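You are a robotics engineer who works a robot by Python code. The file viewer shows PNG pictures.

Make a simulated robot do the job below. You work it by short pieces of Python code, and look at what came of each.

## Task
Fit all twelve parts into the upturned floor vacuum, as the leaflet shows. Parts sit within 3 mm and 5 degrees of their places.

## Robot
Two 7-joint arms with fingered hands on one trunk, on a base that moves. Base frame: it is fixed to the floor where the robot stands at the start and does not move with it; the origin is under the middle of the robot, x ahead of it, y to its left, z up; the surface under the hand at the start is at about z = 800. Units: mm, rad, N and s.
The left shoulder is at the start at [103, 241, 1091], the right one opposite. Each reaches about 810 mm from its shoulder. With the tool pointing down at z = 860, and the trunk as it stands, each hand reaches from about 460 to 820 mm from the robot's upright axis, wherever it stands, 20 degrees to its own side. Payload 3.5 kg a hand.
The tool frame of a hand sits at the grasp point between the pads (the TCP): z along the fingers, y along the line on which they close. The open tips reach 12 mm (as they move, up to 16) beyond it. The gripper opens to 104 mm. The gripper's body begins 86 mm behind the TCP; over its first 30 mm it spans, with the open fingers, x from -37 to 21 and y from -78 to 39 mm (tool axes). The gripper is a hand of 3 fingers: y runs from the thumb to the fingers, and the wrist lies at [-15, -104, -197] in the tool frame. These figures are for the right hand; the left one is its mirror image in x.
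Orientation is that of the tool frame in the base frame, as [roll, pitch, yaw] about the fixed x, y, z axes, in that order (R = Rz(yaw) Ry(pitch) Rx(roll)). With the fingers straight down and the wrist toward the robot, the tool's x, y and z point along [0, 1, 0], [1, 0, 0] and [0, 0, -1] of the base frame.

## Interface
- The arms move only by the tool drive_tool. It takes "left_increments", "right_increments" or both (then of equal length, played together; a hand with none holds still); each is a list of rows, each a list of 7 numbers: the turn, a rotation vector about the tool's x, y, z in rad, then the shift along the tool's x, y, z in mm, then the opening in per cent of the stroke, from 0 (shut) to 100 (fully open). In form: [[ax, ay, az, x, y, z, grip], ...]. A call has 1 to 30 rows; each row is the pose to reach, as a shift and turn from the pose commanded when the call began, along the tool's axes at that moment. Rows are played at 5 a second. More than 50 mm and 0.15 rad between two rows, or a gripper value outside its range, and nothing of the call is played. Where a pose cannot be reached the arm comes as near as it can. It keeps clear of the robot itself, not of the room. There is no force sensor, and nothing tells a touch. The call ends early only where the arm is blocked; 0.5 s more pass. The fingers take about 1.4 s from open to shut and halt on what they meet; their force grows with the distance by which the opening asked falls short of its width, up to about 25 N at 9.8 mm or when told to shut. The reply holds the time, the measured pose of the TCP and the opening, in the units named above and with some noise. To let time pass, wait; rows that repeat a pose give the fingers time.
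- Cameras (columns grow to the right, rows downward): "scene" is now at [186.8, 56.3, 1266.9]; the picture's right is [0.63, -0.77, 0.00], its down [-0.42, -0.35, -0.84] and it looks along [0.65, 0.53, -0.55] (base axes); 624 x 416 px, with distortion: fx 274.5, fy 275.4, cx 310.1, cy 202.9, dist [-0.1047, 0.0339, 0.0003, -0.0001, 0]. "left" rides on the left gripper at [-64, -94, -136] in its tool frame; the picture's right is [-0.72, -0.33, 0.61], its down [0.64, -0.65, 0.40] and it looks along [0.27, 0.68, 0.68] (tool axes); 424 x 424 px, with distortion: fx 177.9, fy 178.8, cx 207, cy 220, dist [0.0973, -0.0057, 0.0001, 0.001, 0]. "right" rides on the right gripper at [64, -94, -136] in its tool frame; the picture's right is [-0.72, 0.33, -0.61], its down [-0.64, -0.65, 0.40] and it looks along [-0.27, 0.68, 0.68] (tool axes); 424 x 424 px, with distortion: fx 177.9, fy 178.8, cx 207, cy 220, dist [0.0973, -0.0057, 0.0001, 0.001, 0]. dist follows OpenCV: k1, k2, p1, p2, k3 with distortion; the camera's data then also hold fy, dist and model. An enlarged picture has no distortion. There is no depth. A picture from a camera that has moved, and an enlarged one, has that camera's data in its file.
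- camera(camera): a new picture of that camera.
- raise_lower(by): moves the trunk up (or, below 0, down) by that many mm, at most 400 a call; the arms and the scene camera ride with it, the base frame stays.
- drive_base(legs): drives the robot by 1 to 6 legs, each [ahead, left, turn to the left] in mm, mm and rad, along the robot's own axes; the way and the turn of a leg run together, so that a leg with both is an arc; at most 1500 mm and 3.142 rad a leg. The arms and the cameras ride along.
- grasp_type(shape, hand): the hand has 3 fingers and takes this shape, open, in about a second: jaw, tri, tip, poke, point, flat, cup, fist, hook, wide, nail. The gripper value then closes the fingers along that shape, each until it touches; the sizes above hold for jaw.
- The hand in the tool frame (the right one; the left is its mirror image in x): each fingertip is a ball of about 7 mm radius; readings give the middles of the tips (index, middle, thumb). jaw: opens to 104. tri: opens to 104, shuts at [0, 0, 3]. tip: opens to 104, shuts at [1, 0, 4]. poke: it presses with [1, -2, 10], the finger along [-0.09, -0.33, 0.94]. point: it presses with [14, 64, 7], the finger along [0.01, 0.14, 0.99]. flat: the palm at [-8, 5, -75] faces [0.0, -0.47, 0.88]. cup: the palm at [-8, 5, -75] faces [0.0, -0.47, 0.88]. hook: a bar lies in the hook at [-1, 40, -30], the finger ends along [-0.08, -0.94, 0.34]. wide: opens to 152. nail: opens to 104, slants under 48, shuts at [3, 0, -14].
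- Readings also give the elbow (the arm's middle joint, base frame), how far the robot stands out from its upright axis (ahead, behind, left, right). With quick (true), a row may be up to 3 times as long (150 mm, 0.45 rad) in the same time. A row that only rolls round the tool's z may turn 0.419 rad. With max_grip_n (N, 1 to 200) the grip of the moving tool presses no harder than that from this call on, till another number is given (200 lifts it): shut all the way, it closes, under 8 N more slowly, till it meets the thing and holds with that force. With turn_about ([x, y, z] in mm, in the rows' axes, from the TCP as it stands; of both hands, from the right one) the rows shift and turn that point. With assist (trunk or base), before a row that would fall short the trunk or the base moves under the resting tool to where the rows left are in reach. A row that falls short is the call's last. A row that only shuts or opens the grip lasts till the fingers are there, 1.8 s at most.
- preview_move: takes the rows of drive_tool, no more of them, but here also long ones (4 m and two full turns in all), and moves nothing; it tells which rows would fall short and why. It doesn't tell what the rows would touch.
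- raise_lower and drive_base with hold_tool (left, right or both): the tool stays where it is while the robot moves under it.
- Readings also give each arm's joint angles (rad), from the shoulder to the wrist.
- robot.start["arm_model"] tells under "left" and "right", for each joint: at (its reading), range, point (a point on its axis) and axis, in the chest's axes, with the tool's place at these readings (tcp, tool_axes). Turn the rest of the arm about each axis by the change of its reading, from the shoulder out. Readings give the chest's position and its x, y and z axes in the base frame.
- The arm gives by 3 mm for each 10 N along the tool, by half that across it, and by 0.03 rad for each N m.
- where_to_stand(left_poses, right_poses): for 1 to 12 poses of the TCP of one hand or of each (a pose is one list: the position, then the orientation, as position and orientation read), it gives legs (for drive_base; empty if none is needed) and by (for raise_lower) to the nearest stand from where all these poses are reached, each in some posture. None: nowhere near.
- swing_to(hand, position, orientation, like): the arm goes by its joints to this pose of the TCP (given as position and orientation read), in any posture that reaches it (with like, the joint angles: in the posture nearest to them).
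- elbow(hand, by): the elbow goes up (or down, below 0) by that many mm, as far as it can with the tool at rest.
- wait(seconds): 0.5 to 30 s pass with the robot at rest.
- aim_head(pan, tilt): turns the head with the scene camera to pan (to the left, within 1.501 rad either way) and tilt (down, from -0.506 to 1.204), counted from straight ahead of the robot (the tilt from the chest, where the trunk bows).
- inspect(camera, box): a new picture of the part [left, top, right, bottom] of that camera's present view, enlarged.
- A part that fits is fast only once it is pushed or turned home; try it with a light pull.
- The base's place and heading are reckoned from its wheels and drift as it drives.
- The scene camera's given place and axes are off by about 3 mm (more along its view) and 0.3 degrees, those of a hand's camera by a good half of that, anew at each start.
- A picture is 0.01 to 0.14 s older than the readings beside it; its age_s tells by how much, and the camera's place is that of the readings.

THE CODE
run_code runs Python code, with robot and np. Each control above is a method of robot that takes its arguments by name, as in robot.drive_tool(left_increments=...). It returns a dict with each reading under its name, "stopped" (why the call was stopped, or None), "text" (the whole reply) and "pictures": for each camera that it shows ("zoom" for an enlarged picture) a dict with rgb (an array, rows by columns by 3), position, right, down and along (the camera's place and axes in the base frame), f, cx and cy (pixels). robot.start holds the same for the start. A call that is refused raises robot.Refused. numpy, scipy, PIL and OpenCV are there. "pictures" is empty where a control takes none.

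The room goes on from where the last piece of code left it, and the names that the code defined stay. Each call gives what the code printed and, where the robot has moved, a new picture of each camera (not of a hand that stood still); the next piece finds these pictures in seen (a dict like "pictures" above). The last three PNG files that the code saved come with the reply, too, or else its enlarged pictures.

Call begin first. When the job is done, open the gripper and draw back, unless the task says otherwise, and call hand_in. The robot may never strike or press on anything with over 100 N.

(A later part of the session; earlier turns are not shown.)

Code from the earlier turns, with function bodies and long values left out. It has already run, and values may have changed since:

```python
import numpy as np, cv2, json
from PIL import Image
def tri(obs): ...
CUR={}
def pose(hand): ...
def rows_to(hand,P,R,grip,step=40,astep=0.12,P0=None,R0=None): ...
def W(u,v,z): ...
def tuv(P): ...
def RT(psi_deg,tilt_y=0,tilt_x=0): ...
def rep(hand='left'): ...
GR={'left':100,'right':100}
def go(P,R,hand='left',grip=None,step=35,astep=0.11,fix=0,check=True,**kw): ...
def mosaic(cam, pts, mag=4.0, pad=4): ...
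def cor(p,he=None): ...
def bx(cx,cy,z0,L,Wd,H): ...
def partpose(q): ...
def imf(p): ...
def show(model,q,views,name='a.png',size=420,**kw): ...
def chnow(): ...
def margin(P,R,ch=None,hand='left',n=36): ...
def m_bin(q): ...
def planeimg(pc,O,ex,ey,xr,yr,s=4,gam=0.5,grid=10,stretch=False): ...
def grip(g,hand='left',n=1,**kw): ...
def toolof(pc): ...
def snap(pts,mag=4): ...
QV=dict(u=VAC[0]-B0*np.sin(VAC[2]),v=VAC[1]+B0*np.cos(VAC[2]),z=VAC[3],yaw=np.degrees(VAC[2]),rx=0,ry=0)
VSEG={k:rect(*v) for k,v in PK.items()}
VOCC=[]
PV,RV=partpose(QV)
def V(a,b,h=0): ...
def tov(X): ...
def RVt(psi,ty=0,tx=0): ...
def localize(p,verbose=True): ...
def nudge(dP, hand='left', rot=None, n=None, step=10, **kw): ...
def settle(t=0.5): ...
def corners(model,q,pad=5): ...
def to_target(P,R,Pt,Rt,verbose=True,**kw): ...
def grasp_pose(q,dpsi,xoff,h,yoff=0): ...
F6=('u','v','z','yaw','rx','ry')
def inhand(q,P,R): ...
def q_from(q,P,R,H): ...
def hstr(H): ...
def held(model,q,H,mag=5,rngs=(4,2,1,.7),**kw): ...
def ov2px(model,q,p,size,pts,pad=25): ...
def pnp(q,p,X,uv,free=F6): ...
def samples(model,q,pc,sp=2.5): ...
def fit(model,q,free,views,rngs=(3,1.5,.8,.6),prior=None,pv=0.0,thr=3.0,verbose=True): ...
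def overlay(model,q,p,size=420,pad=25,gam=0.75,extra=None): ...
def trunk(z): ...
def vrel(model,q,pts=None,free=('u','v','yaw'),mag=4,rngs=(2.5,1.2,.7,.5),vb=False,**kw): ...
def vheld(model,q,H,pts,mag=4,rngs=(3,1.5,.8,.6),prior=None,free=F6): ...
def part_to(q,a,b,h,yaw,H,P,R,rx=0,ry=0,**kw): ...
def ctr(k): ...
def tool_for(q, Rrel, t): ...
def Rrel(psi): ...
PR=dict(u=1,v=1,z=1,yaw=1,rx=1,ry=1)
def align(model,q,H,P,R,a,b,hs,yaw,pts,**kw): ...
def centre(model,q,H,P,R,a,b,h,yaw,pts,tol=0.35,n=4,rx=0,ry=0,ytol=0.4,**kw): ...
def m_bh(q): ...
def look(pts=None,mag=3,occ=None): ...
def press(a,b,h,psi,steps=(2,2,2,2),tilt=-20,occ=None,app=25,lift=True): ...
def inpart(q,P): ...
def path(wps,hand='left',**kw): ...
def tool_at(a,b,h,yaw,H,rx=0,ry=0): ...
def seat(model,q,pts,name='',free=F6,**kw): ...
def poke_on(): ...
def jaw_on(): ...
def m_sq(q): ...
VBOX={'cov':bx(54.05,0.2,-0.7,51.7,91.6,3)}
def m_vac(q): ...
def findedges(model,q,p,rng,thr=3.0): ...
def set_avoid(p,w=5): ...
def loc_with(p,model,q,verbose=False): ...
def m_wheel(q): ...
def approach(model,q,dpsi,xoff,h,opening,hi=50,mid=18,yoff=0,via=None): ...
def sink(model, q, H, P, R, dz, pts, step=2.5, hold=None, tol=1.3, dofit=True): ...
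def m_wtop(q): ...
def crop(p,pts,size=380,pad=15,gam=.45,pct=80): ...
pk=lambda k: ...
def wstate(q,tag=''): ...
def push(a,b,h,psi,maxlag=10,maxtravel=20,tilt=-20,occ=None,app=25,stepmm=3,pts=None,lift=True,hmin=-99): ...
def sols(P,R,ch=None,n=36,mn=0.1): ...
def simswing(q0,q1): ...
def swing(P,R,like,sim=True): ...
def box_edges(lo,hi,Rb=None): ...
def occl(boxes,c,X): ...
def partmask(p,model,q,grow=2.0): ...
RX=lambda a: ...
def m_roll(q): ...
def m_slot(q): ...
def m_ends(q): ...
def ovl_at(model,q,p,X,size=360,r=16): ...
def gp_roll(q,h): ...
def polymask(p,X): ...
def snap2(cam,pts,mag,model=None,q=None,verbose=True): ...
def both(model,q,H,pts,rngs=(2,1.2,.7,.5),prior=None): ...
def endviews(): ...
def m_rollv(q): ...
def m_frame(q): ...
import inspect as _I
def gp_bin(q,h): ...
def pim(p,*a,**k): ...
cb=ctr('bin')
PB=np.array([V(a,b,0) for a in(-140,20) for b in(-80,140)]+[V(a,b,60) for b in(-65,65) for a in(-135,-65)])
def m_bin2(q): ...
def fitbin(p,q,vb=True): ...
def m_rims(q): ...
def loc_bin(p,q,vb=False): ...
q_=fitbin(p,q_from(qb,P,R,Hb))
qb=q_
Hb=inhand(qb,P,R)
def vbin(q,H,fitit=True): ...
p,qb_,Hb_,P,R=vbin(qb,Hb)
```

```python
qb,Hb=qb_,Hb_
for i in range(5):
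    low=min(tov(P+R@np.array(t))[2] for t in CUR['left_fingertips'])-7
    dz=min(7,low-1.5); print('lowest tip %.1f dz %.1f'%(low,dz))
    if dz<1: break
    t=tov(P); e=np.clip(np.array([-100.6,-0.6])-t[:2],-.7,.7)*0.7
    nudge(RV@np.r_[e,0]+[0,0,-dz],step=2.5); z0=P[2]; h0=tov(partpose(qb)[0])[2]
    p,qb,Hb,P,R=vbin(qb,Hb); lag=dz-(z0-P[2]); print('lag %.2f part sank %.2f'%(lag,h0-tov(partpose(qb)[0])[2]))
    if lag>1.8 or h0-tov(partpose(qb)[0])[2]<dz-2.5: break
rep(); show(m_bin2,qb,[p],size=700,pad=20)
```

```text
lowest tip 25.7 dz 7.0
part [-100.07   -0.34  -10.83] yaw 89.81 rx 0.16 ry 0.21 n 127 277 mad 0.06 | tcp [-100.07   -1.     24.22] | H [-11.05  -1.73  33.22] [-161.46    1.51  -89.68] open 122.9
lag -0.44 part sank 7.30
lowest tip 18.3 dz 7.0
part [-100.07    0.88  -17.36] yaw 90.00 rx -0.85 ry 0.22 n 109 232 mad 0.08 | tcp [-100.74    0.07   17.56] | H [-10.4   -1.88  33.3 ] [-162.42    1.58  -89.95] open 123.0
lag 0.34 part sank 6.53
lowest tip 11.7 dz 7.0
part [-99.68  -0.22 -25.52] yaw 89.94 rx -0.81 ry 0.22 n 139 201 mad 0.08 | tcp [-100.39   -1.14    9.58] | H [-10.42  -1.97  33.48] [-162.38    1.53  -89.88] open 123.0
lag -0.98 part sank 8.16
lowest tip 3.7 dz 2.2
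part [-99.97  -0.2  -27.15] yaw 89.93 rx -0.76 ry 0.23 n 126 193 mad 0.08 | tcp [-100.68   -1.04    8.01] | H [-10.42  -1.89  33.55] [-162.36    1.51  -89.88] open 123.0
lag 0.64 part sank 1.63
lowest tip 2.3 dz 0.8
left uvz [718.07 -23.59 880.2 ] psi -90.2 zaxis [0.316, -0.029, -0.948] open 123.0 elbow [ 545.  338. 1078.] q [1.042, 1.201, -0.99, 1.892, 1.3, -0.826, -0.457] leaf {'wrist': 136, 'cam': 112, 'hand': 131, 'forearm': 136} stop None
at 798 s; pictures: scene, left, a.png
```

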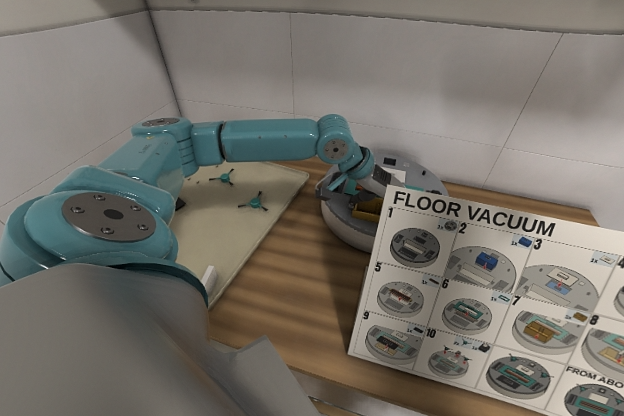

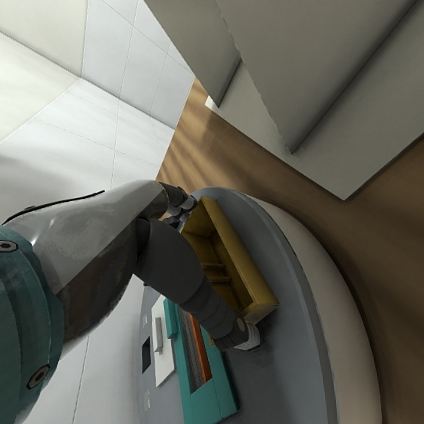

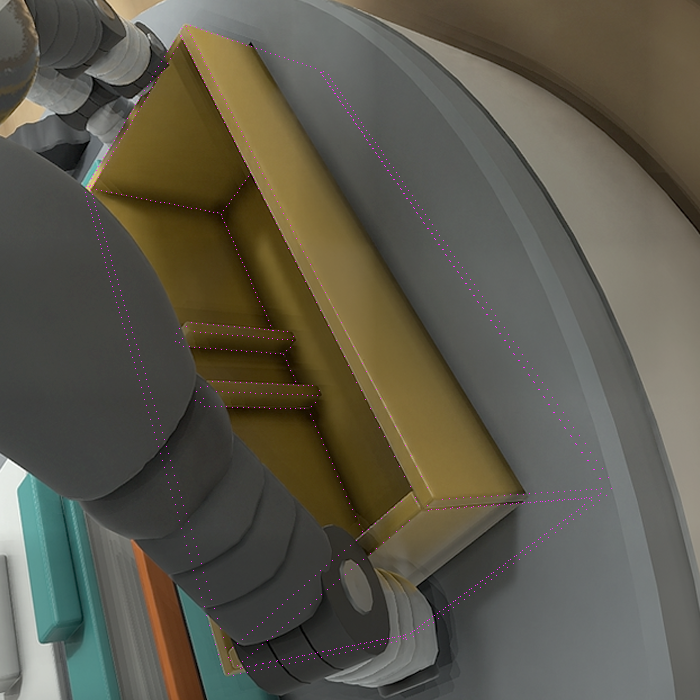

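```python
grip(79.5); settle(); print(CUR['left_opening']); grip(82); settle(); print(CUR['left_opening']); grip(86); settle()
nudge([0,0,45],step=6); go(V(-100.6,10,95),RVt(-90,0)); rep()
PB2=np.array([V(a,b,0) for a in(-140,30) for b in(-100,140)])
p,P,R=look(PB2,4); print(fit.n,tov(P))
qs=dict(qb,u=tuv(V(*cb,0))[0],v=tuv(V(*cb,0))[1],z=QV['z']-49,yaw=90+QV['yaw'],rx=0,ry=0)
show(m_bin2,qs,[p],size=800,pad=20)
```

```text
122.8
124.4
left uvz [717.72  -9.74 967.  ] psi -89.5 zaxis [0.005, 0.002, -1.0] open 130.2 elbow [ 569.  307. 1099.] q [1.271, 1.114, -0.883, 1.641, 1.707, -1.279, -0.546] leaf {'wrist': 212, 'cam': 128, 'hand': 151, 'forearm': 210} stop None
492 [-100.83   11.46   94.78]
at 806 s; pictures: scene, left, a.png
```

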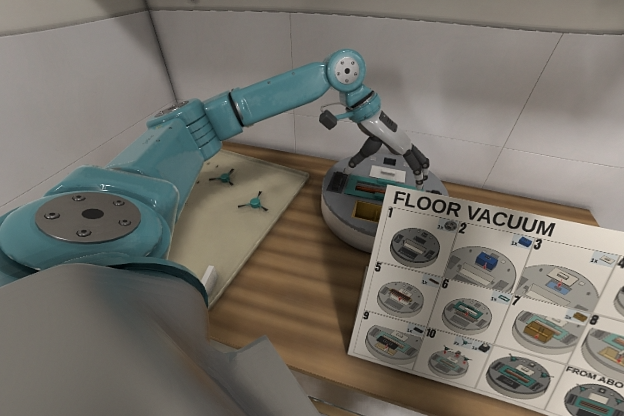

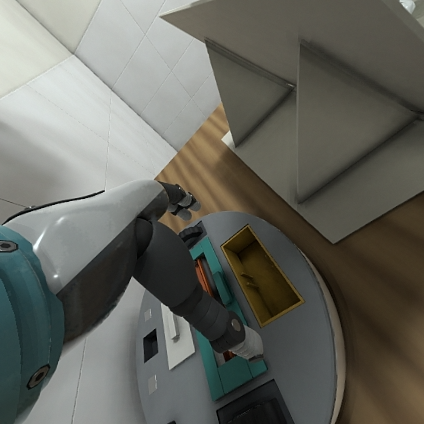

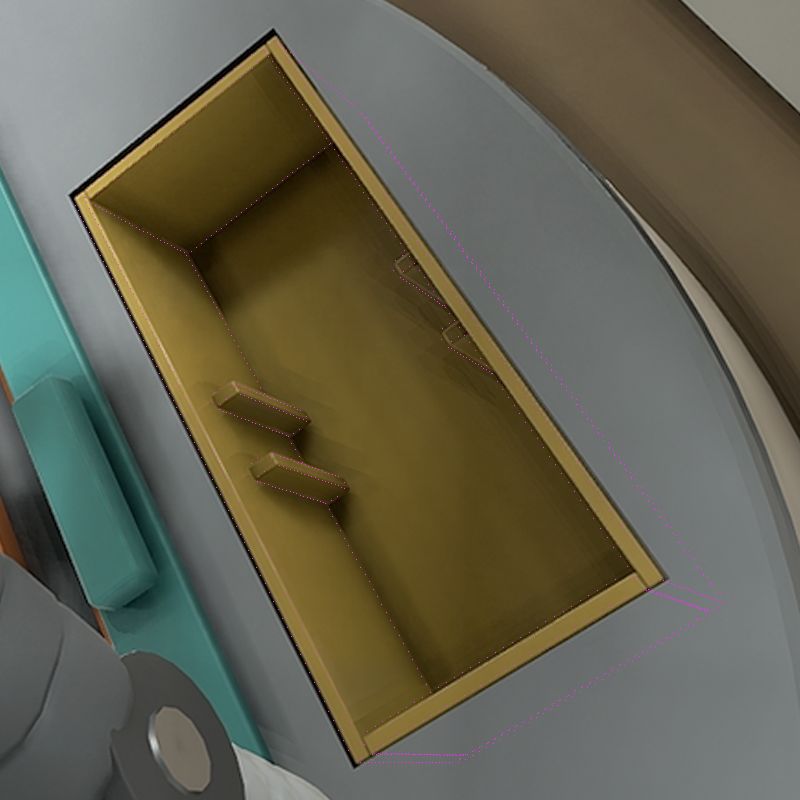

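```python
def m_binin(q):
    h0=tov(partpose(q)[0])[2]; z=-h0; L,Wd=123.6/2,59.6/2
    occ=[(np.array([-200,Wd,-60.]),np.array([200,200,z])),(np.array([-200,-200,-60.]),np.array([200,-Wd,z])),(np.array([L,-200,-60.]),np.array([200,200,z])),(np.array([-200,-200,-60.]),np.array([-L,200,z]))]
    return dict(m_bin2(q),occ=occ)
p['avoid']=None
qs=fit(m_binin,qs,F6,[p],rngs=(1.5,.8,.6,.5),prior=PR); print(tov(partpose(qs)[0]),qs['yaw']-QV['yaw'])
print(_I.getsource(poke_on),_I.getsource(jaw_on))
go(V(-60,60,120),RVt(-75,0,-20)); poke_on(); settle(); print(CUR['left_fingertips'])
P,R=pose('left'); p=mosaic('scene',np.array([P+R@np.array([0,y,z]) for y in(-100,100) for z in(-120,20)]),5)
ey=R[:,1].copy(); ey[2]=0; ey/=np.linalg.norm(ey)
Image.fromarray(planeimg(cor(p),P,ey,np.array([0,0,1.]),(-100,100),(-20,110),s=5,gam=.7,grid=10)).save('a.png')
```

```text
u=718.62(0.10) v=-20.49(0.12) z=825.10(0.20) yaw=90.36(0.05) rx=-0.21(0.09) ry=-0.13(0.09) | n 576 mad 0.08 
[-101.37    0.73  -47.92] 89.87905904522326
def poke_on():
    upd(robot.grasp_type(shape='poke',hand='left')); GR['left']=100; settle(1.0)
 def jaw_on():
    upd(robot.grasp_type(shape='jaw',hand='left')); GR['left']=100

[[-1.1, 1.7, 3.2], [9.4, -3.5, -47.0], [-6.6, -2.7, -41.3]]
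at 810 s; pictures: scene, left, a.png
```

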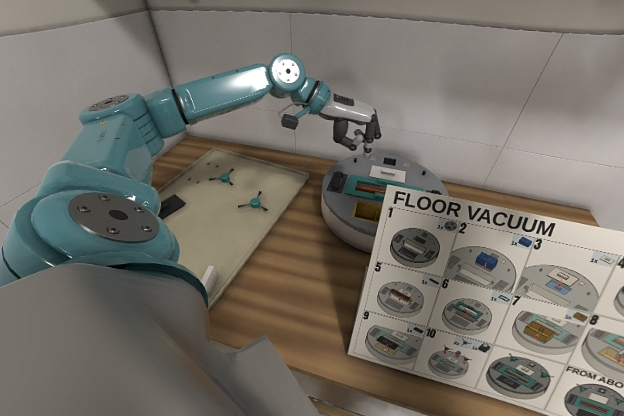

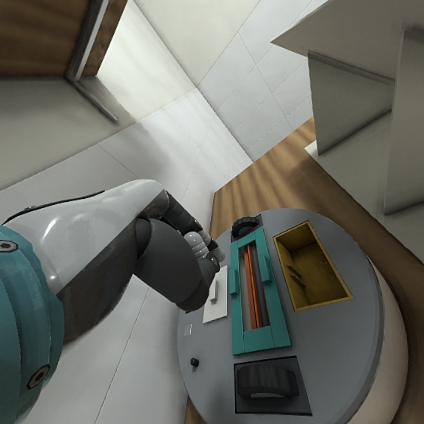

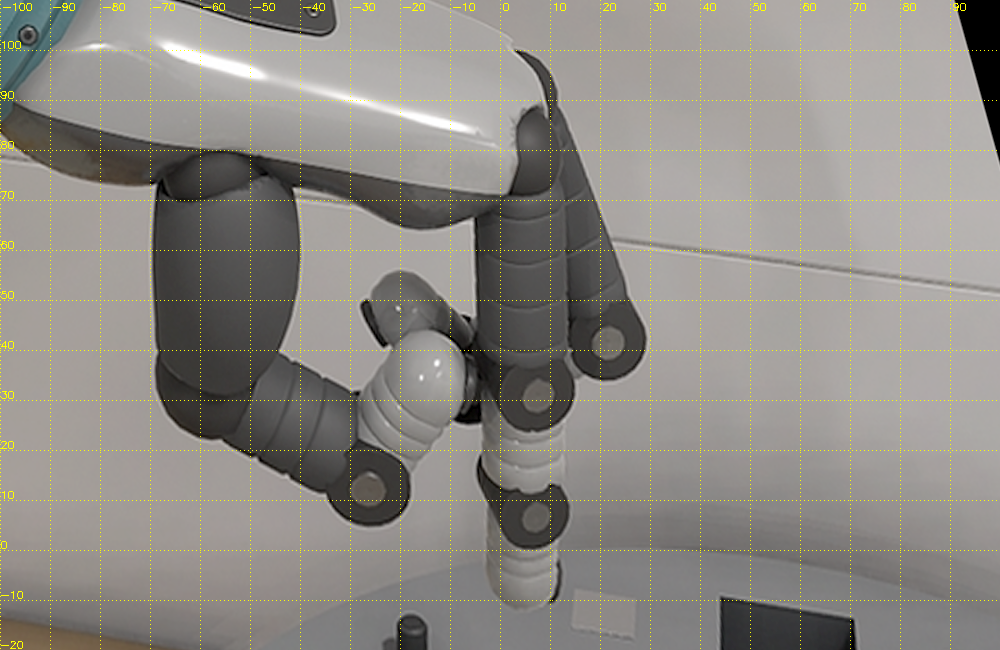

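```python
jaw_on(); go(V(-60,60,120),RVt(-75,0,0)); grip(24); settle(); print(CUR['left_opening'],CUR['left_fingertips'])
P,R=pose('left'); p=mosaic('scene',np.array([P+R@np.array([0,y,z]) for y in(-100,100) for z in(-120,20)]),5)
i1=planeimg(cor(p),P,R[:,1],-R[:,2],(-80,80),(-20,90),s=5,gam=.7,grid=10)
pr=mosaic('right',np.array([P+R@np.array([0,y,z]) for y in(-100,100) for z in(-120,20)]),5) if False else None
Image.fromarray(i1).save('a.png'); print(R.T@(cor(p)['position']-P))
```

```text
25.4 [[-5.4, 19.3, 4.2], [11.2, 18.6, 3.3], [-0.4, -20.6, 3.8]]
[-496.69  -87.35 -319.35]
at 815 s; pictures: scene, left, a.png
```

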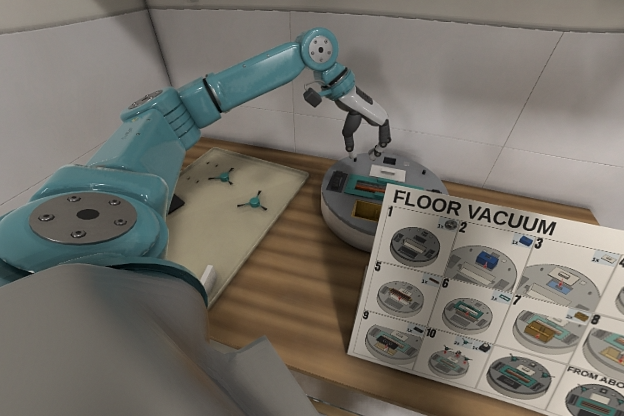

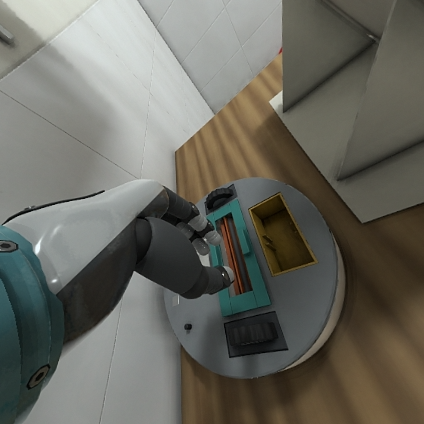

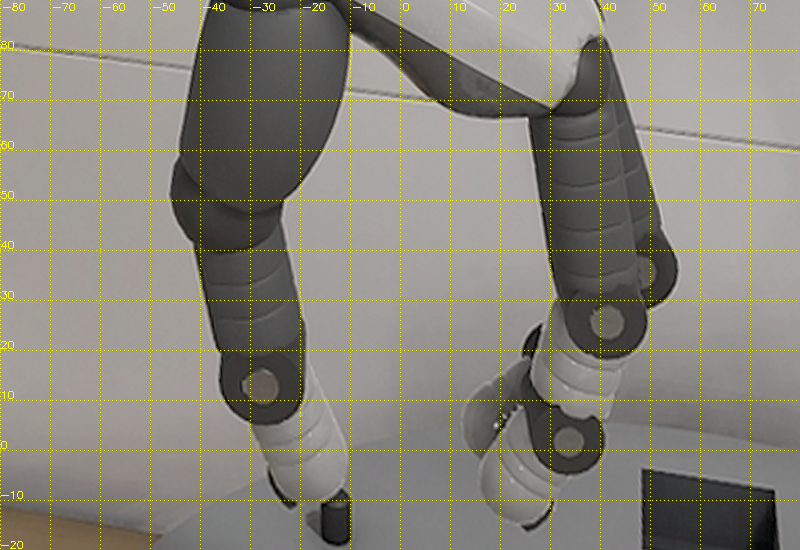

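```python
R0=RVt(-90); go(V(-101.6,0,50),R0); p,P,R=look(PB2,4); to_target(P,R,V(-101.8,0,15),R0,step=10)
p,P,R=look(PB2,4); print(tov(P),fit.n); to_target(P,R,V(-101.8,0,-12),R0,step=7)
p,P,R=look(PB2,4); print(tov(P),fit.n,[tov(P+R@np.array(t)) for t in CUR['left_fingertips']]); rep()
show(m_bin2,qs,[p],size=800,pad=20)
```

```text
move [ -0.33  -0.19 -34.52] rot deg [ 0.13 -0.52 -0.27]
[-103.35   -0.34   15.15] 161
move [  1.54   0.36 -27.15] rot deg [-0.14  0.1  -0.24]
[-97.7    0.26 -12.07] 182 [array([-103.17,  -19.01,  -16.32]), array([-86.57, -18.39, -15.33]), array([-97.98,  20.87, -15.85])]
left uvz [722.02 -20.4  862.4 ] psi -90.0 zaxis [0.001, 0.001, -1.0] open 25.4 elbow [ 565.  303. 1060.] q [1.091, 1.061, -0.946, 1.571, 1.648, -1.07, -0.667] leaf {'wrist': 185, 'cam': 133, 'hand': 177, 'forearm': 184} stop None
at 819 s; pictures: scene, left, a.png
```

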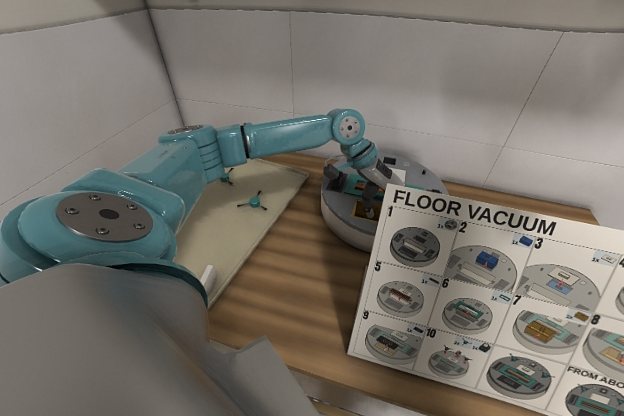

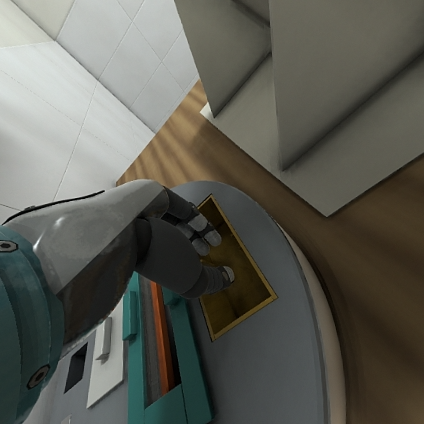

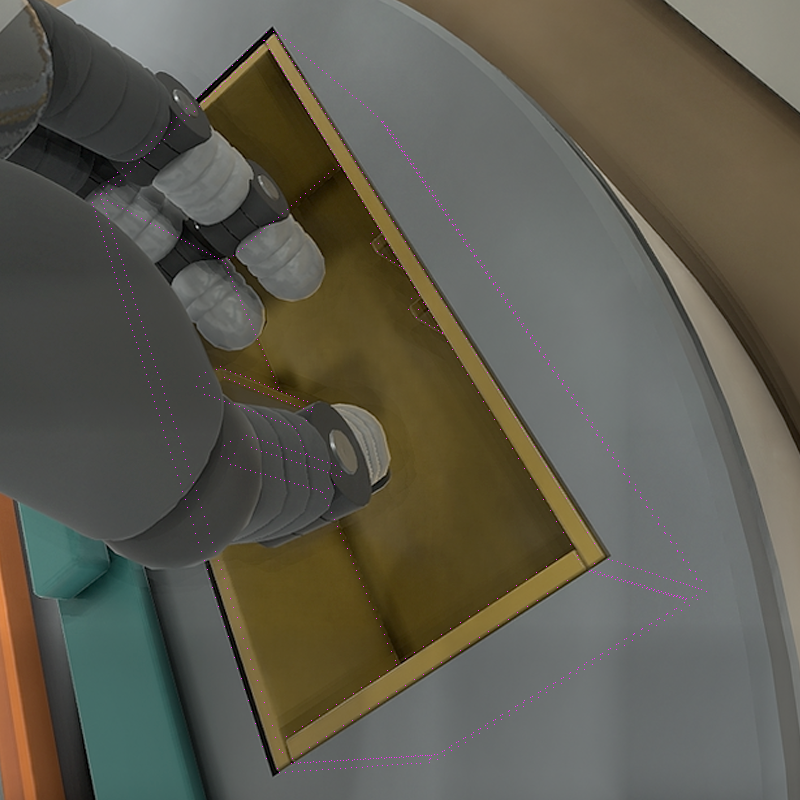

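```python
def lookb():
    settle(); p=snap(PB2,4); P,R=loc_bin(p,qs); n=fit.n; p['avoid']=None
    q=fit(m_binin,qs,F6,[p],rngs=(2,1,.6,.5),prior=PR,verbose=False); return p,q,P,R,n
nudge(RV@np.array([-3.8,0,0]),step=2); nudge([0,0,-18],step=5)
p,q_,P,R,n=lookb(); print(tov(P),n,'read',tov(pose('left')[0]),'bin',tov(partpose(q_)[0]))
z0=P[2]; r0=pose('left')[0][2]; c=0
for i in range(8):
    nudge([0,0,-3],step=1.5); c+=3; p,q_,P,R,n=lookb()
    print('cmd',c,'sank %.2f read %.2f'%(z0-P[2],r0-pose('left')[0][2]),tov(P),n,'bin',tov(partpose(q_)[0]),CUR['left_fingertips'])
    if c-(z0-P[2])>7.5 or tov(P)[2]<-42: break
show(m_bin2,q_,[p],size=700,pad=20)
nudge([0,0,c],step=4)
```

```text
[-100.36   -0.22  -28.6 ] 143 read [-101.66    0.57  -29.22] bin [-100.63    0.72  -48.19]
cmd 3 sank 3.03 read 3.10 [-100.97    0.51  -31.62] 150 bin [-100.63    0.7   -48.19] [[-5.4, 19.3, 4.2], [11.2, 18.6, 3.3], [-0.4, -20.6, 3.8]]
cmd 6 sank 5.24 read 5.00 [-101.67    0.33  -33.84] 148 bin [-100.68    0.69  -48.15] [[-5.4, 19.3, 4.2], [11.2, 18.6, 3.3], [-0.4, -20.6, 3.8]]
cmd 9 sank 5.18 read 6.30 [-101.57    0.05  -33.77] 147 bin [-100.77    0.33  -47.96] [[-6.2, 19.6, 3.7], [11.2, 18.6, 3.3], [0.1, -20.0, 2.8]]
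cmd 12 sank 5.26 read 5.60 [-100.88   -0.29  -33.86] 149 bin [-100.7     0.26  -47.98] [[-5.0, 19.7, 3.5], [11.2, 18.6, 3.3], [-0.8, -21.1, 2.5]]
cmd 15 sank 5.33 read 5.80 [-101.42   -0.66  -33.93] 148 bin [-100.72    0.26  -47.99] [[-6.1, 18.6, 3.8], [11.2, 18.6, 3.3], [0.2, -20.0, 3.1]]
at 830 s; pictures: scene, left, a.png
```

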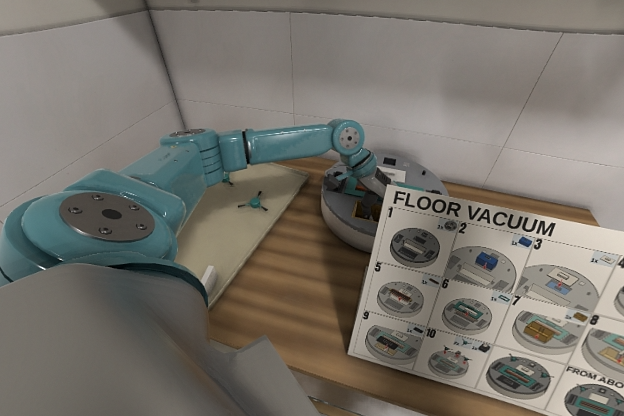

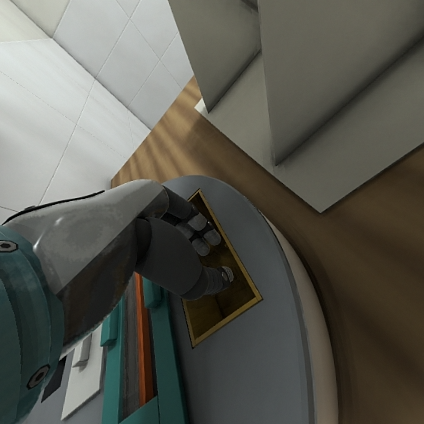

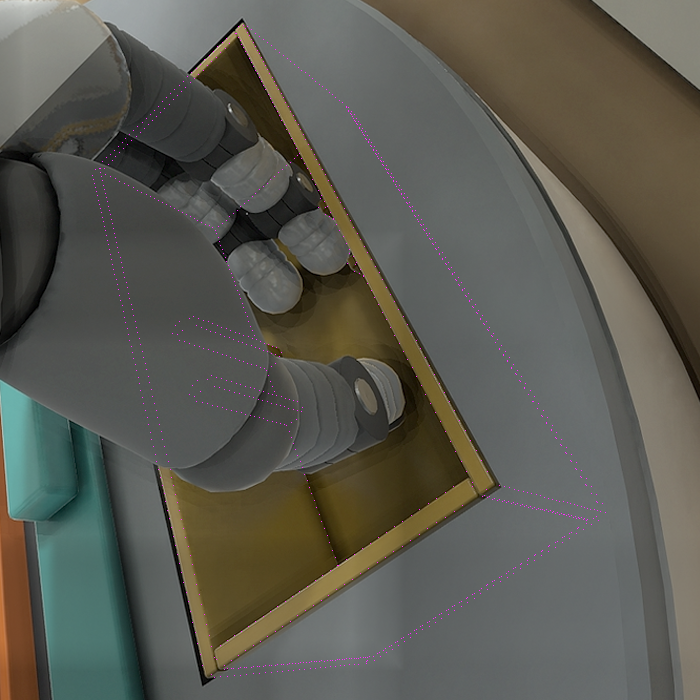

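```python
nudge([0,0,50],step=8); go(V(-100.6,10,95),RVt(-90,0)); grip(60)
p,qs,P,R,n=lookb(); print('bin',tov(partpose(qs)[0]),qs['yaw']-QV['yaw'],qs['rx'],qs['ry'],n,fit.n)
show(m_bin2,qs,[p],size=600,pad=20)
c0=chnow()
for dz in(0,50,100):
    ch=(c0[0]+[0,0,dz],c0[1])
    for ty in(0,-15):
        for z in(835,920):
            s=sols(W(467,290,z),RT(-85,ty),ch); print(dz,ty,z,margin(W(467,290,z),RT(-85,ty),ch))
```

```text
bin [-100.08    0.01  -48.71] 90.03837189545844 -0.12699187265016523 -0.08496311732476601 223 567
0 0 835 (np.float64(0.27), [1.81, 0.53, 2.04, 2.25, 1.52, 1.71, -0.53], [606.0, 180.0, 1152.0])
0 0 920 (np.float64(0.18), [-0.81, 0.47, 1.42, 2.33, 1.89, -1.75, -1.06], [218.0, 426.0, 1005.0])
0 -15 835 (np.float64(0.42), [0.72, 2.14, -1.63, 2.09, -0.3, 0.71, 1.19], [393.0, 438.0, 1266.0])
0 -15 920 (np.float64(0.23), [-0.92, 0.65, 1.33, 2.18, 2.0, -1.74, -0.94], [256.0, 452.0, 1041.0])
50 0 835 (np.float64(0.36), [-0.79, 0.35, 1.01, 2.16, 1.56, -1.52, -1.38], [193.0, 399.0, 1029.0])
50 0 920 (np.float64(0.22), [-0.71, 0.38, 1.27, 2.29, 1.72, -1.77, -1.17], [210.0, 401.0, 1022.0])
50 -15 835 (np.float64(0.51), [1.0, 2.01, -1.89, 2.0, -0.48, 0.68, 1.29], [393.0, 456.0, 1263.0])
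50 -15 920 (np.float64(0.32), [0.76, 2.24, -1.59, 2.14, -0.35, 0.79, 1.28], [368.0, 436.0, 1337.0])
100 0 835 (np.float64(0.48), [0.74, 1.9, -1.93, 2.04, 0.38, 0.38, 0.23], [429.0, 444.0, 1304.0])
100 0 920 (np.float64(0.29), [1.9, 0.6, 2.09, 2.22, 1.5, 1.57, -0.52], [604.0, 202.0, 1271.0])
100 -15 835 (np.float64(0.64), [0.62, 1.82, -1.73, 1.88, -0.07, 0.58, 0.9], [450.0, 435.0, 1289.0])
100 -15 920 (np.float64(0.45), [0.99, 2.11, -1.8, 2.07, -0.52, 0.74, 1.37], [372.0, 456.0, 1335.0])
at 834 s; pictures: scene, left, a.png
```

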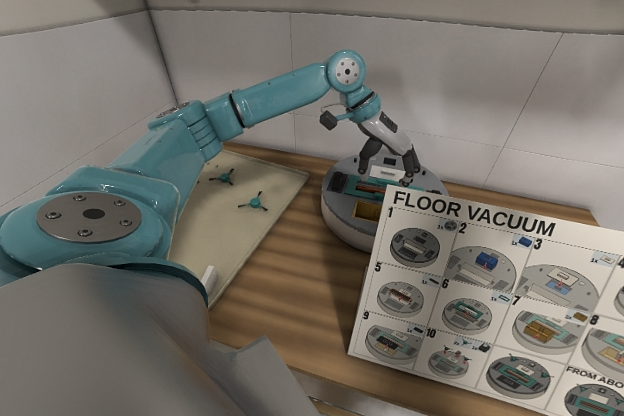

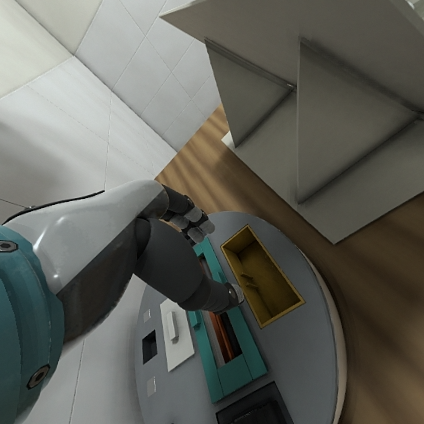

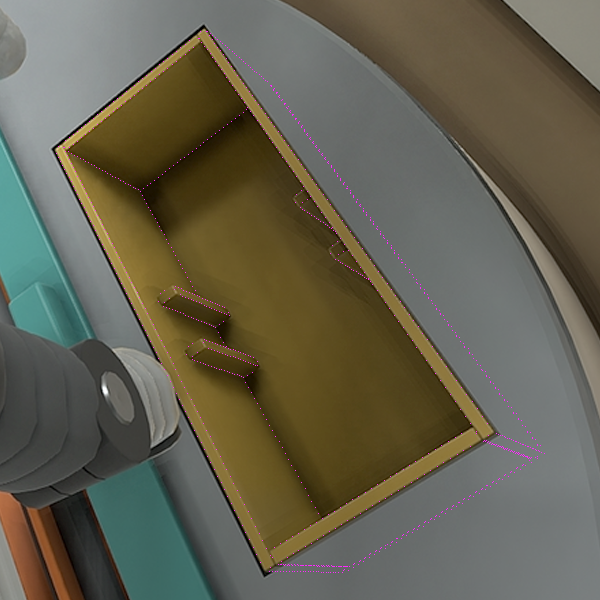

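```python
go(W(700,150,990),RT(-85)); trunk(1255); rep()
for z in(835,930):
    print(z,sols(W(467,290,z),RT(-85),n=24))
for P_ in(W(560,280,950),W(500,290,930),W(467,290,900)):
    rows=rows_to('left',P_,RT(-85),GR['left']); print(robot.preview_move(left_increments=rows)['text'][:300])
```

```text
chest [122.4, 33.8, 1253.8] None
left uvz [698.43 149.99 992.6 ] psi -84.9 zaxis [0.001, 0.002, -1.0] open 59.2 elbow [ 480.  413. 1238.] q [0.99, 1.513, -1.066, 1.656, 2.04, -0.974, -0.956] leaf {'wrist': 322, 'cam': 264, 'hand': 214, 'forearm': 322} stop None
835 [(np.float64(0.14), [1.67, 0.66, 2.42, 2.02, -1.47, -1.39, 2.71], [577.0, 229.0, 1232.0]), (np.float64(0.2), [1.5, 0.5, 2.37, 2.02, -1.35, -1.61, 2.74], [574.0, 187.0, 1189.0]), (np.float64(0.18), [1.32, 0.35, 2.28, 2.02, -1.21, -1.83, 2.81], [558.0, 153.0, 1143.0]), (np.float64(0.2), [-0.46, 0.17, 1.01, 2.02, 1.23, -1.8, -1.51], [203.0, 331.0, 994.0]), (np.float64(0.42), [-0.64, 0.3, 0.9, 2.02, 1.36, -1.58, -1.44], [194.0, 378.0, 1030.0]), (np.float64(0.34), [-0.81, 0.44, 0.81, 2.02, 1.49, -1.36, -1.41], [197.0, 420.0, 1072.0]), (np.float64(0.17), [-0.98, 0.59, 0.74, 2.02, 1.61, -1.13, -1.41], [213.0, 454.0, 1118.0]), (np.float64(0.12), [1.98, 2.39, -2.44, 2.02, 1.76, -0.9, -1.44], [241.0, 478.0, 1166.0]), (np.float64(0.12), [1.78, 2.23, -2.44, 2.02, 1.95, -0.68, -1.53], [279.0, 490.0, 1210.0]), (np.float64(0.19), [1.52, 2.07, -2.37, 2.02, 2.25, -0.49, -1.73], [324.0, 489.0, 1250.0]), (np.float64(0.14), [0.47, 1.85, -1.7, 2.02, -2.72, -0.36, -2.87], [423.0, 451.0, 1302.0]), (np.float64(0.2), [2.38, 1.14, 2.31, 2.02, -1.92, -0.71, 2.8], [512.0, 373.0, 1308.0]), (np.float64(0.2), [-0.76, 2.0, -0.83, 2.02, -1.92, -0.71, 2.8], [512.0, 373.0, 1308.0]), (np.float64(0.14), [2.08, 0.98, 2.42, 2.02, -1.74, -0.93, 2.72], [545.0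, 325.0, 1293.0]), (np.float64(0.12), [1.86, 0.82, 2.45, 2.02, -1.6, -1.16, 2.7], [568.0, 276.0, 1267.0])]
930 [(np.float64(0.25), [2.11, 0.63, 2.09, 2.22, -1.73, -1.3, 2.75], [564.0, 236.0, 1339.0]), (np.float64(0.28), [1.88, 0.52, 2.09, 2.22, -1.63, -1.54, 2.72], [578.0, 195.0, 1292.0]), (np.float64(0.22), [1.66, 0.41, 2.05, 2.22, -1.53, -1.79, 2.72], [579.0, 161.0, 1237.0]), (np.float64(0.13), [-0.55, 0.32, 1.13, 2.22, 1.49, -1.87, -1.21], [214.0, 378.0, 1023.0]), (np.float64(0.29), [-0.77, 0.43, 1.08, 2.22, 1.59, -1.63, -1.2], [200.0, 419.0, 1070.0]), (np.float64(0.16), [-0.99, 0.53, 1.05, 2.22, 1.69, -1.39, -1.22], [199.0, 453.0, 1124.0]), (np.float64(0.18), [1.65, 2.38, -2.05, 2.22, 1.95, -0.92, -1.35], [235.0, 490.0, 1241.0]), (np.float64(0.28), [1.36, 2.29, -1.97, 2.22, 2.16, -0.71, -1.51], [270.0, 490.0, 1295.0]), (np.float64(0.29), [1.02, 2.21, -1.84, 2.22, 2.5, -0.53, -1.79], [313.0, 477.0, 1341.0]), (np.float64(0.18), [0.23, 2.18, -1.46, 2.22, -2.67, -0.48, -2.82], [410.0, 419.0, 1399.0]), (np.float64(0.19), [2.37, 0.74, 2.06, 2.22, -1.86, -1.07, 2.81], [538.0, 283.0, 1375.0]), (np.float64(0.17), [-0.77, 2.4, -1.08, 2.22, -1.86, -1.07, 2.81], [538.0, 283.0, 1375.0])]
every row is in reach
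left fingertips at the last pose, as now bent (base frame): [[477.0, 375.0, 946.0], [493.0, 381.0, 946.0], [456.0, 450.0, 947.0]]
every row is in reach
left fingertips at the last pose, as now bent (base frame): [[416.0, 369.0, 926.0], [432.0, 375.0, 926.0], [395.0, 444.0, 927.0]]
every row is in reach
left fingertips at the last pose, as now bent (base frame): [[384.0, 361.0, 896.0], [400.0, 366.0, 896.0], [364.0, 435.0, 897.0]]
at 838 s; pictures: scene, right, left
```

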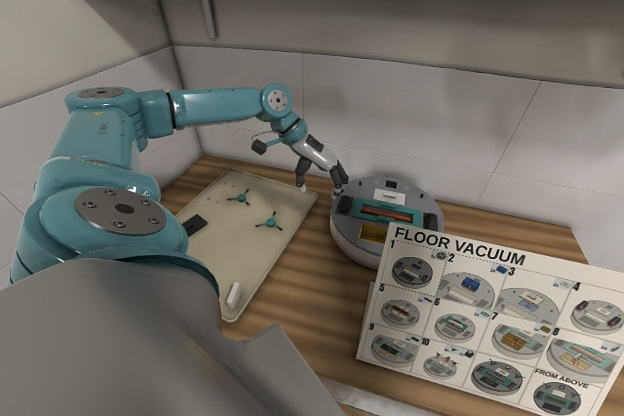

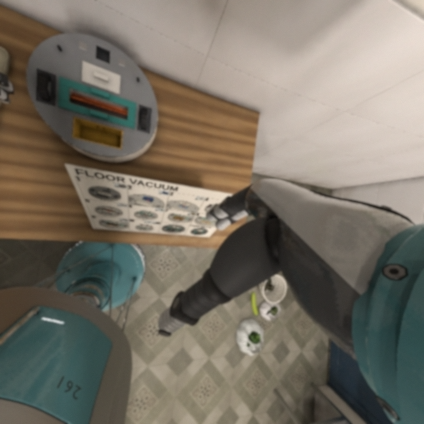

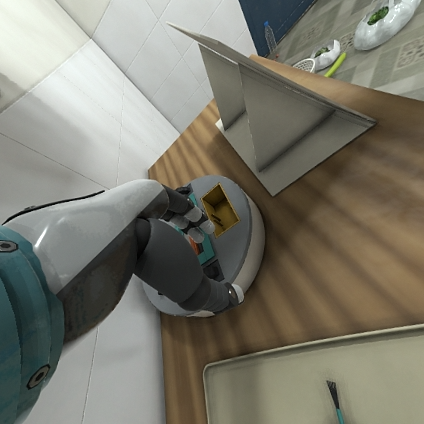

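```python
ims=[]
for box in([205,275,265,315],[545,330,624,383],[585,325,624,351],[520,375,590,416]):
    p=robot.inspect(camera='scene',box=box)['pictures']['zoom']; im=Image.fromarray(p['rgb']); ims.append(np.array(im.resize((624,416),Image.LANCZOS)))
Image.fromarray(np.vstack([np.hstack(ims[:2]),np.hstack(ims[2:])])).save('a.png')
go(W(560,280,950),RT(-85)); rep()
def m_box(q): return {'boxes':[bx(0,0,0,q['L'],q['W'],q['H'])]}
qf=dict(u=467,v=290,z=805,yaw=5,L=51,W=12,H=42,bev=0.5,rx=0,ry=0)
settle(); G1=snap(corners(m_box,qf,25),6)
go(W(500,290,920),RT(-85)); rep(); settle(); G2=snap(corners(m_box,qf,25),6)
for g in(G1,G2): g['pc']=cor(g)
show(m_box,qf,[G1,G2],name='b.png',size=620,pad=20)
```

```text
left uvz [558.59 277.42 949.6 ] psi -84.8 zaxis [0.004, 0.001, -1.0] open 59.2 elbow [ 363.  474. 1322.] q [0.974, 2.037, -1.569, 2.004, 2.494, -0.668, -1.597] leaf {'wrist': 405, 'cam': 390, 'hand': 294, 'forearm': 405} stop None
left uvz [502.65 288.06 920.2 ] psi -85.0 zaxis [0.006, -0.007, -1.0] open 59.2 elbow [ 343.  478. 1327.] q [1.016, 2.107, -1.798, 2.112, 2.538, -0.543, -1.787] leaf {'wrist': 418, 'cam': 411, 'hand': 302, 'forearm': 418} stop None
at 841 s; pictures: scene, left, a.png, b.png
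```

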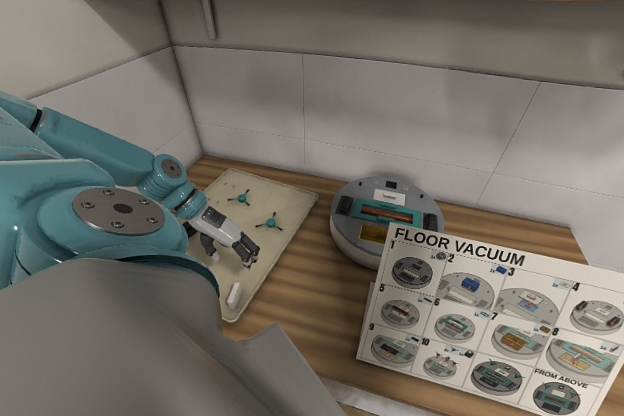

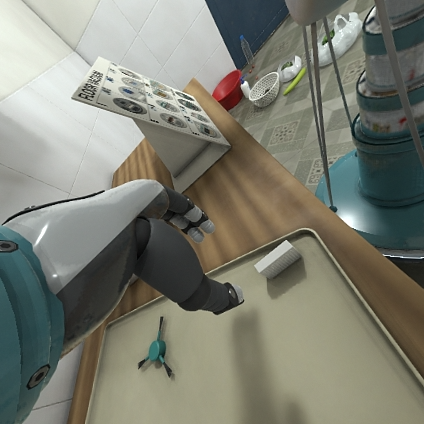

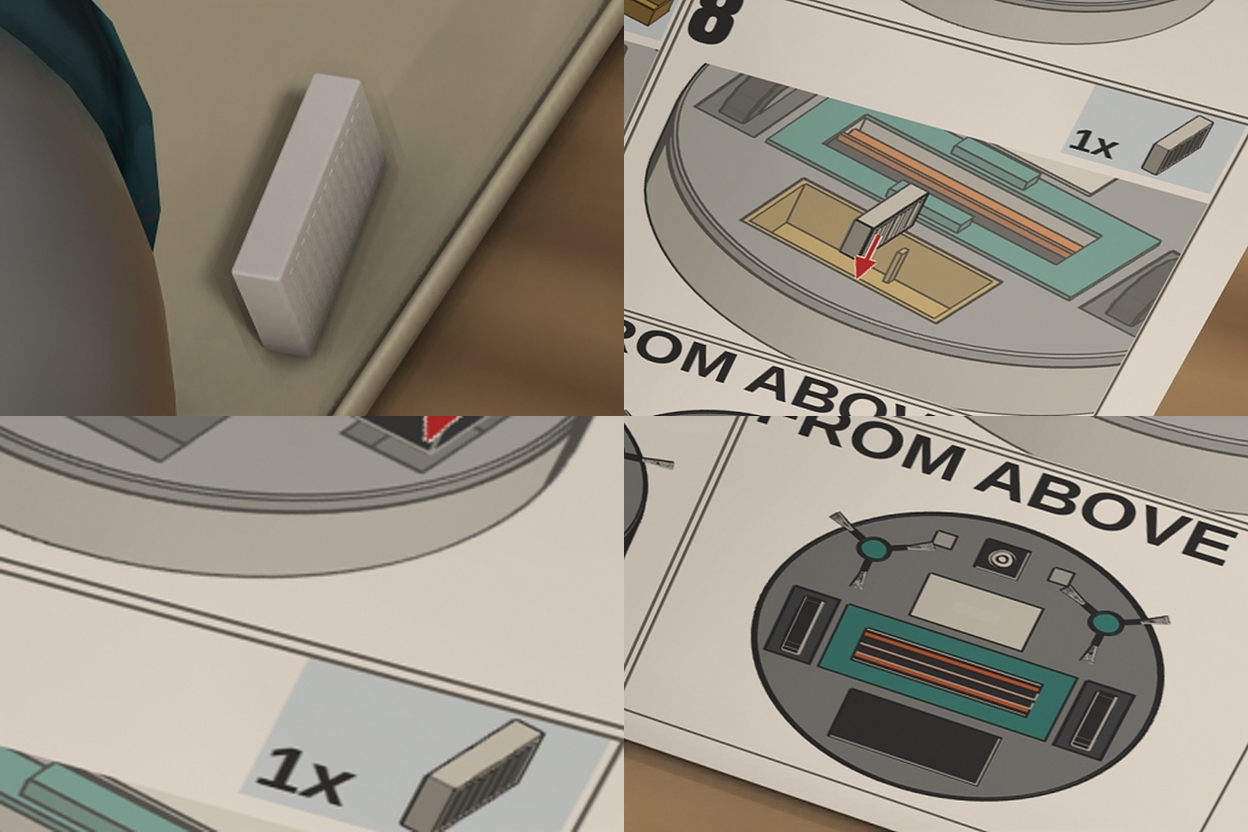

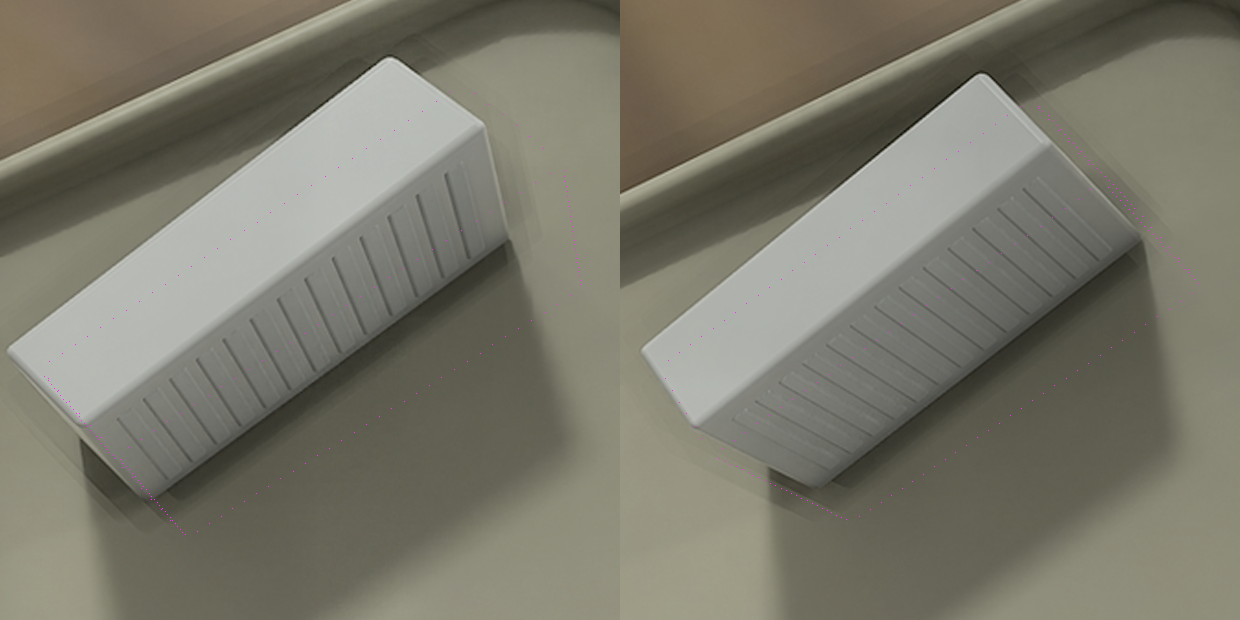

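```python
a1=ov2px(m_box,qf,G1,620,[(8,350),(388,57),(485,125),(85,425),(510,238),(150,498)],pad=20)
a2=ov2px(m_box,qf,G2,620,[(22,350),(362,72),(428,143),(74,425),(522,236),(198,488)],pad=20)
X=[]
for x,y in zip(a1,a2):
    r=tri([(G1['pc'],*x),(G2['pc'],*y)]); X.append(tuv(r[0] if isinstance(r,tuple) else r)); print(X[-1])
X=np.array(X); c=X[:4].mean(0); dd=(X[0]+X[3]-X[1]-X[2])/2
qf.update(u=c[0],v=c[1],yaw=np.degrees(np.arctan2(dd[1],dd[0])),H=c[2]-X[4:,2].mean(),z=X[4:,2].mean()); print(qf)
go(W(c[0]+5,c[1],890),RT(qf['yaw']-90)); rep(); settle(); G3=snap(corners(m_box,qf,15),6)
qf=fit(m_box,dict(qf,inner=True),['u','v','z','yaw','L','W','H'],[G1,G2,G3],rngs=(3,2,1,.6),pv=0.5,prior=dict(z=2))
show(m_box,qf,[G1,G2,G3],size=420,pad=8)
```

```text
[494.38 282.25 844.21]
[444.93 274.61 843.42]
[443.45 286.44 845.64]
[492.54 293.47 845.25]
[443.23 286.07 807.64]
[492.43 293.54 808.78]
{'u': np.float64(468.8233602561377), 'v': np.float64(284.191957464594), 'z': np.float64(808.2083532718549), 'yaw': np.float64(8.467816405073576), 'L': 51, 'W': 12, 'H': np.float64(36.42215398478038), 'bev': 0.5, 'rx': 0, 'ry': 0}
left uvz [472.1  284.08 892.1 ] psi -81.7 zaxis [-0.002, 0.003, -1.0] open 59.2 elbow [ 333.  481. 1316.] q [1.1, 2.101, -1.997, 2.164, 2.48, -0.405, -1.792] leaf {'wrist': 416, 'cam': 407, 'hand': 299, 'forearm': 416} stop None
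u=468.70(0.34) v=283.55(0.55) z=805.75(1.34) yaw=8.27(0.10) L=51.00(0.27) W=11.63(0.09) H=37.48(0.26) | n 385 mad 0.02 ('pv', [[-0.1, 0.0, -0.2], [-0.5, -0.2, 0.2], [0.6, 0.2, 0.2]])
at 842 s; pictures: scene, left, a.png
```

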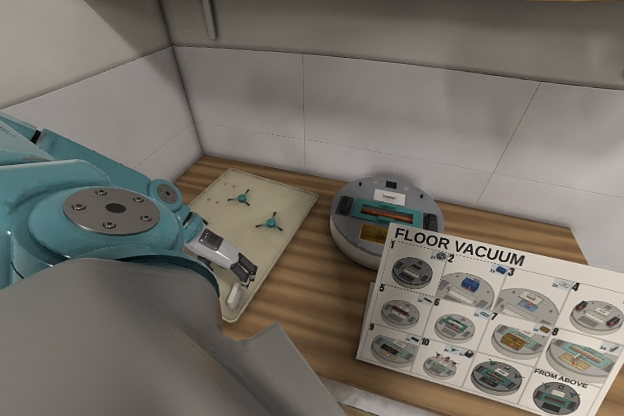

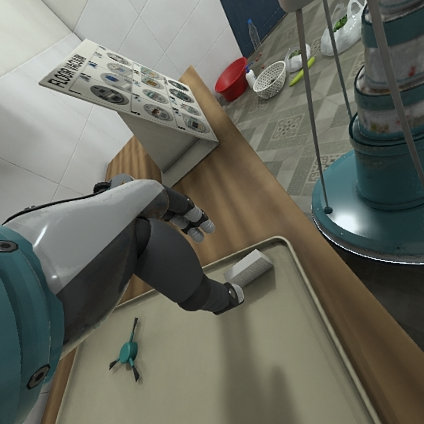

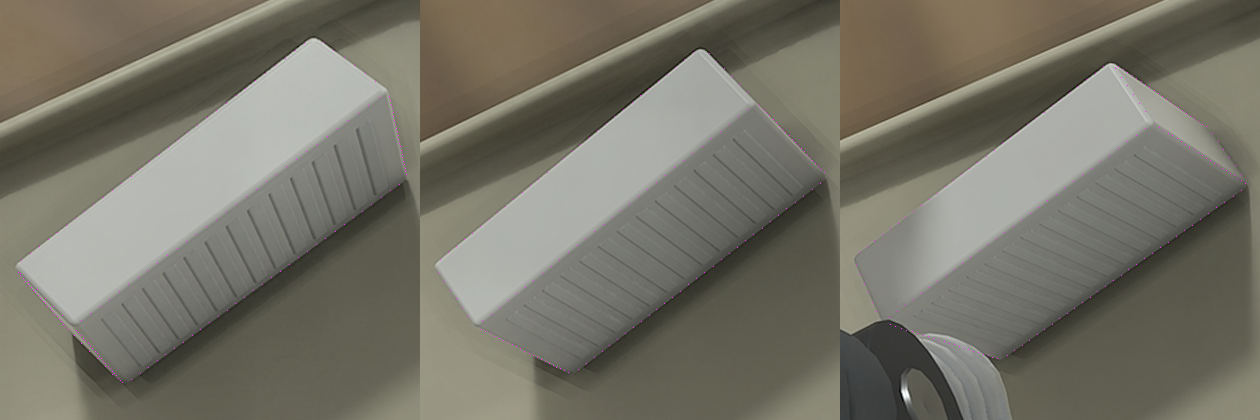

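```python
p,qf,P,R=approach(m_box,qf,-90,1.5,31,34,hi=45,mid=22)
ps=mosaic('scene',corners(m_box,qf,35),6); ps['pc']=cor(ps)
show(m_box,qf,[p,ps],size=620,pad=20)
```

```text
left uvz [467.59 284.25 878.7 ] psi -81.7 zaxis [-0.002, 0.003, -1.0] open 35.2 elbow [ 339.  482. 1308.] q [1.134, 2.08, -2.059, 2.149, 2.485, -0.384, -1.822] leaf {'wrist': 415, 'cam': 406, 'hand': 299, 'forearm': 415} stop None
u=469.06(0.22) v=282.27(0.34) z=805.51(0.74) yaw=8.56(0.28) | n 103 mad 0.07 
move [  0.52  -1.71 -21.6 ] rot deg [-0.1  -0.18  0.4 ]
u=468.86(0.27) v=283.58(0.39) z=805.71(0.75) yaw=8.57(0.38) | n 91 mad 0.09 
move [  0.84   1.36 -22.48] rot deg [ 0.34  0.06 -0.07]
u=467.55(0.25) v=283.22(0.41) z=805.14(0.67) yaw=8.64(0.40) | n 88 mad 0.08 
tcp in part [-0.61  1.04 31.3 ] dpsi -89.95 35.2 [[-6.0, 24.1, 4.3], [11.4, 25.2, 4.7], [-0.7, -25.3, 2.9]]
left uvz [467.13 284.06 836.2 ] psi -81.3 zaxis [-0.001, 0.004, -1.0] open 35.2 elbow [ 352.  483. 1271.] q [1.318, 1.981, -2.295, 2.04, 2.538, -0.33, -1.918] leaf {'wrist': 411, 'cam': 399, 'hand': 299, 'forearm': 411} stop None
at 848 s; pictures: scene, left, a.png
```

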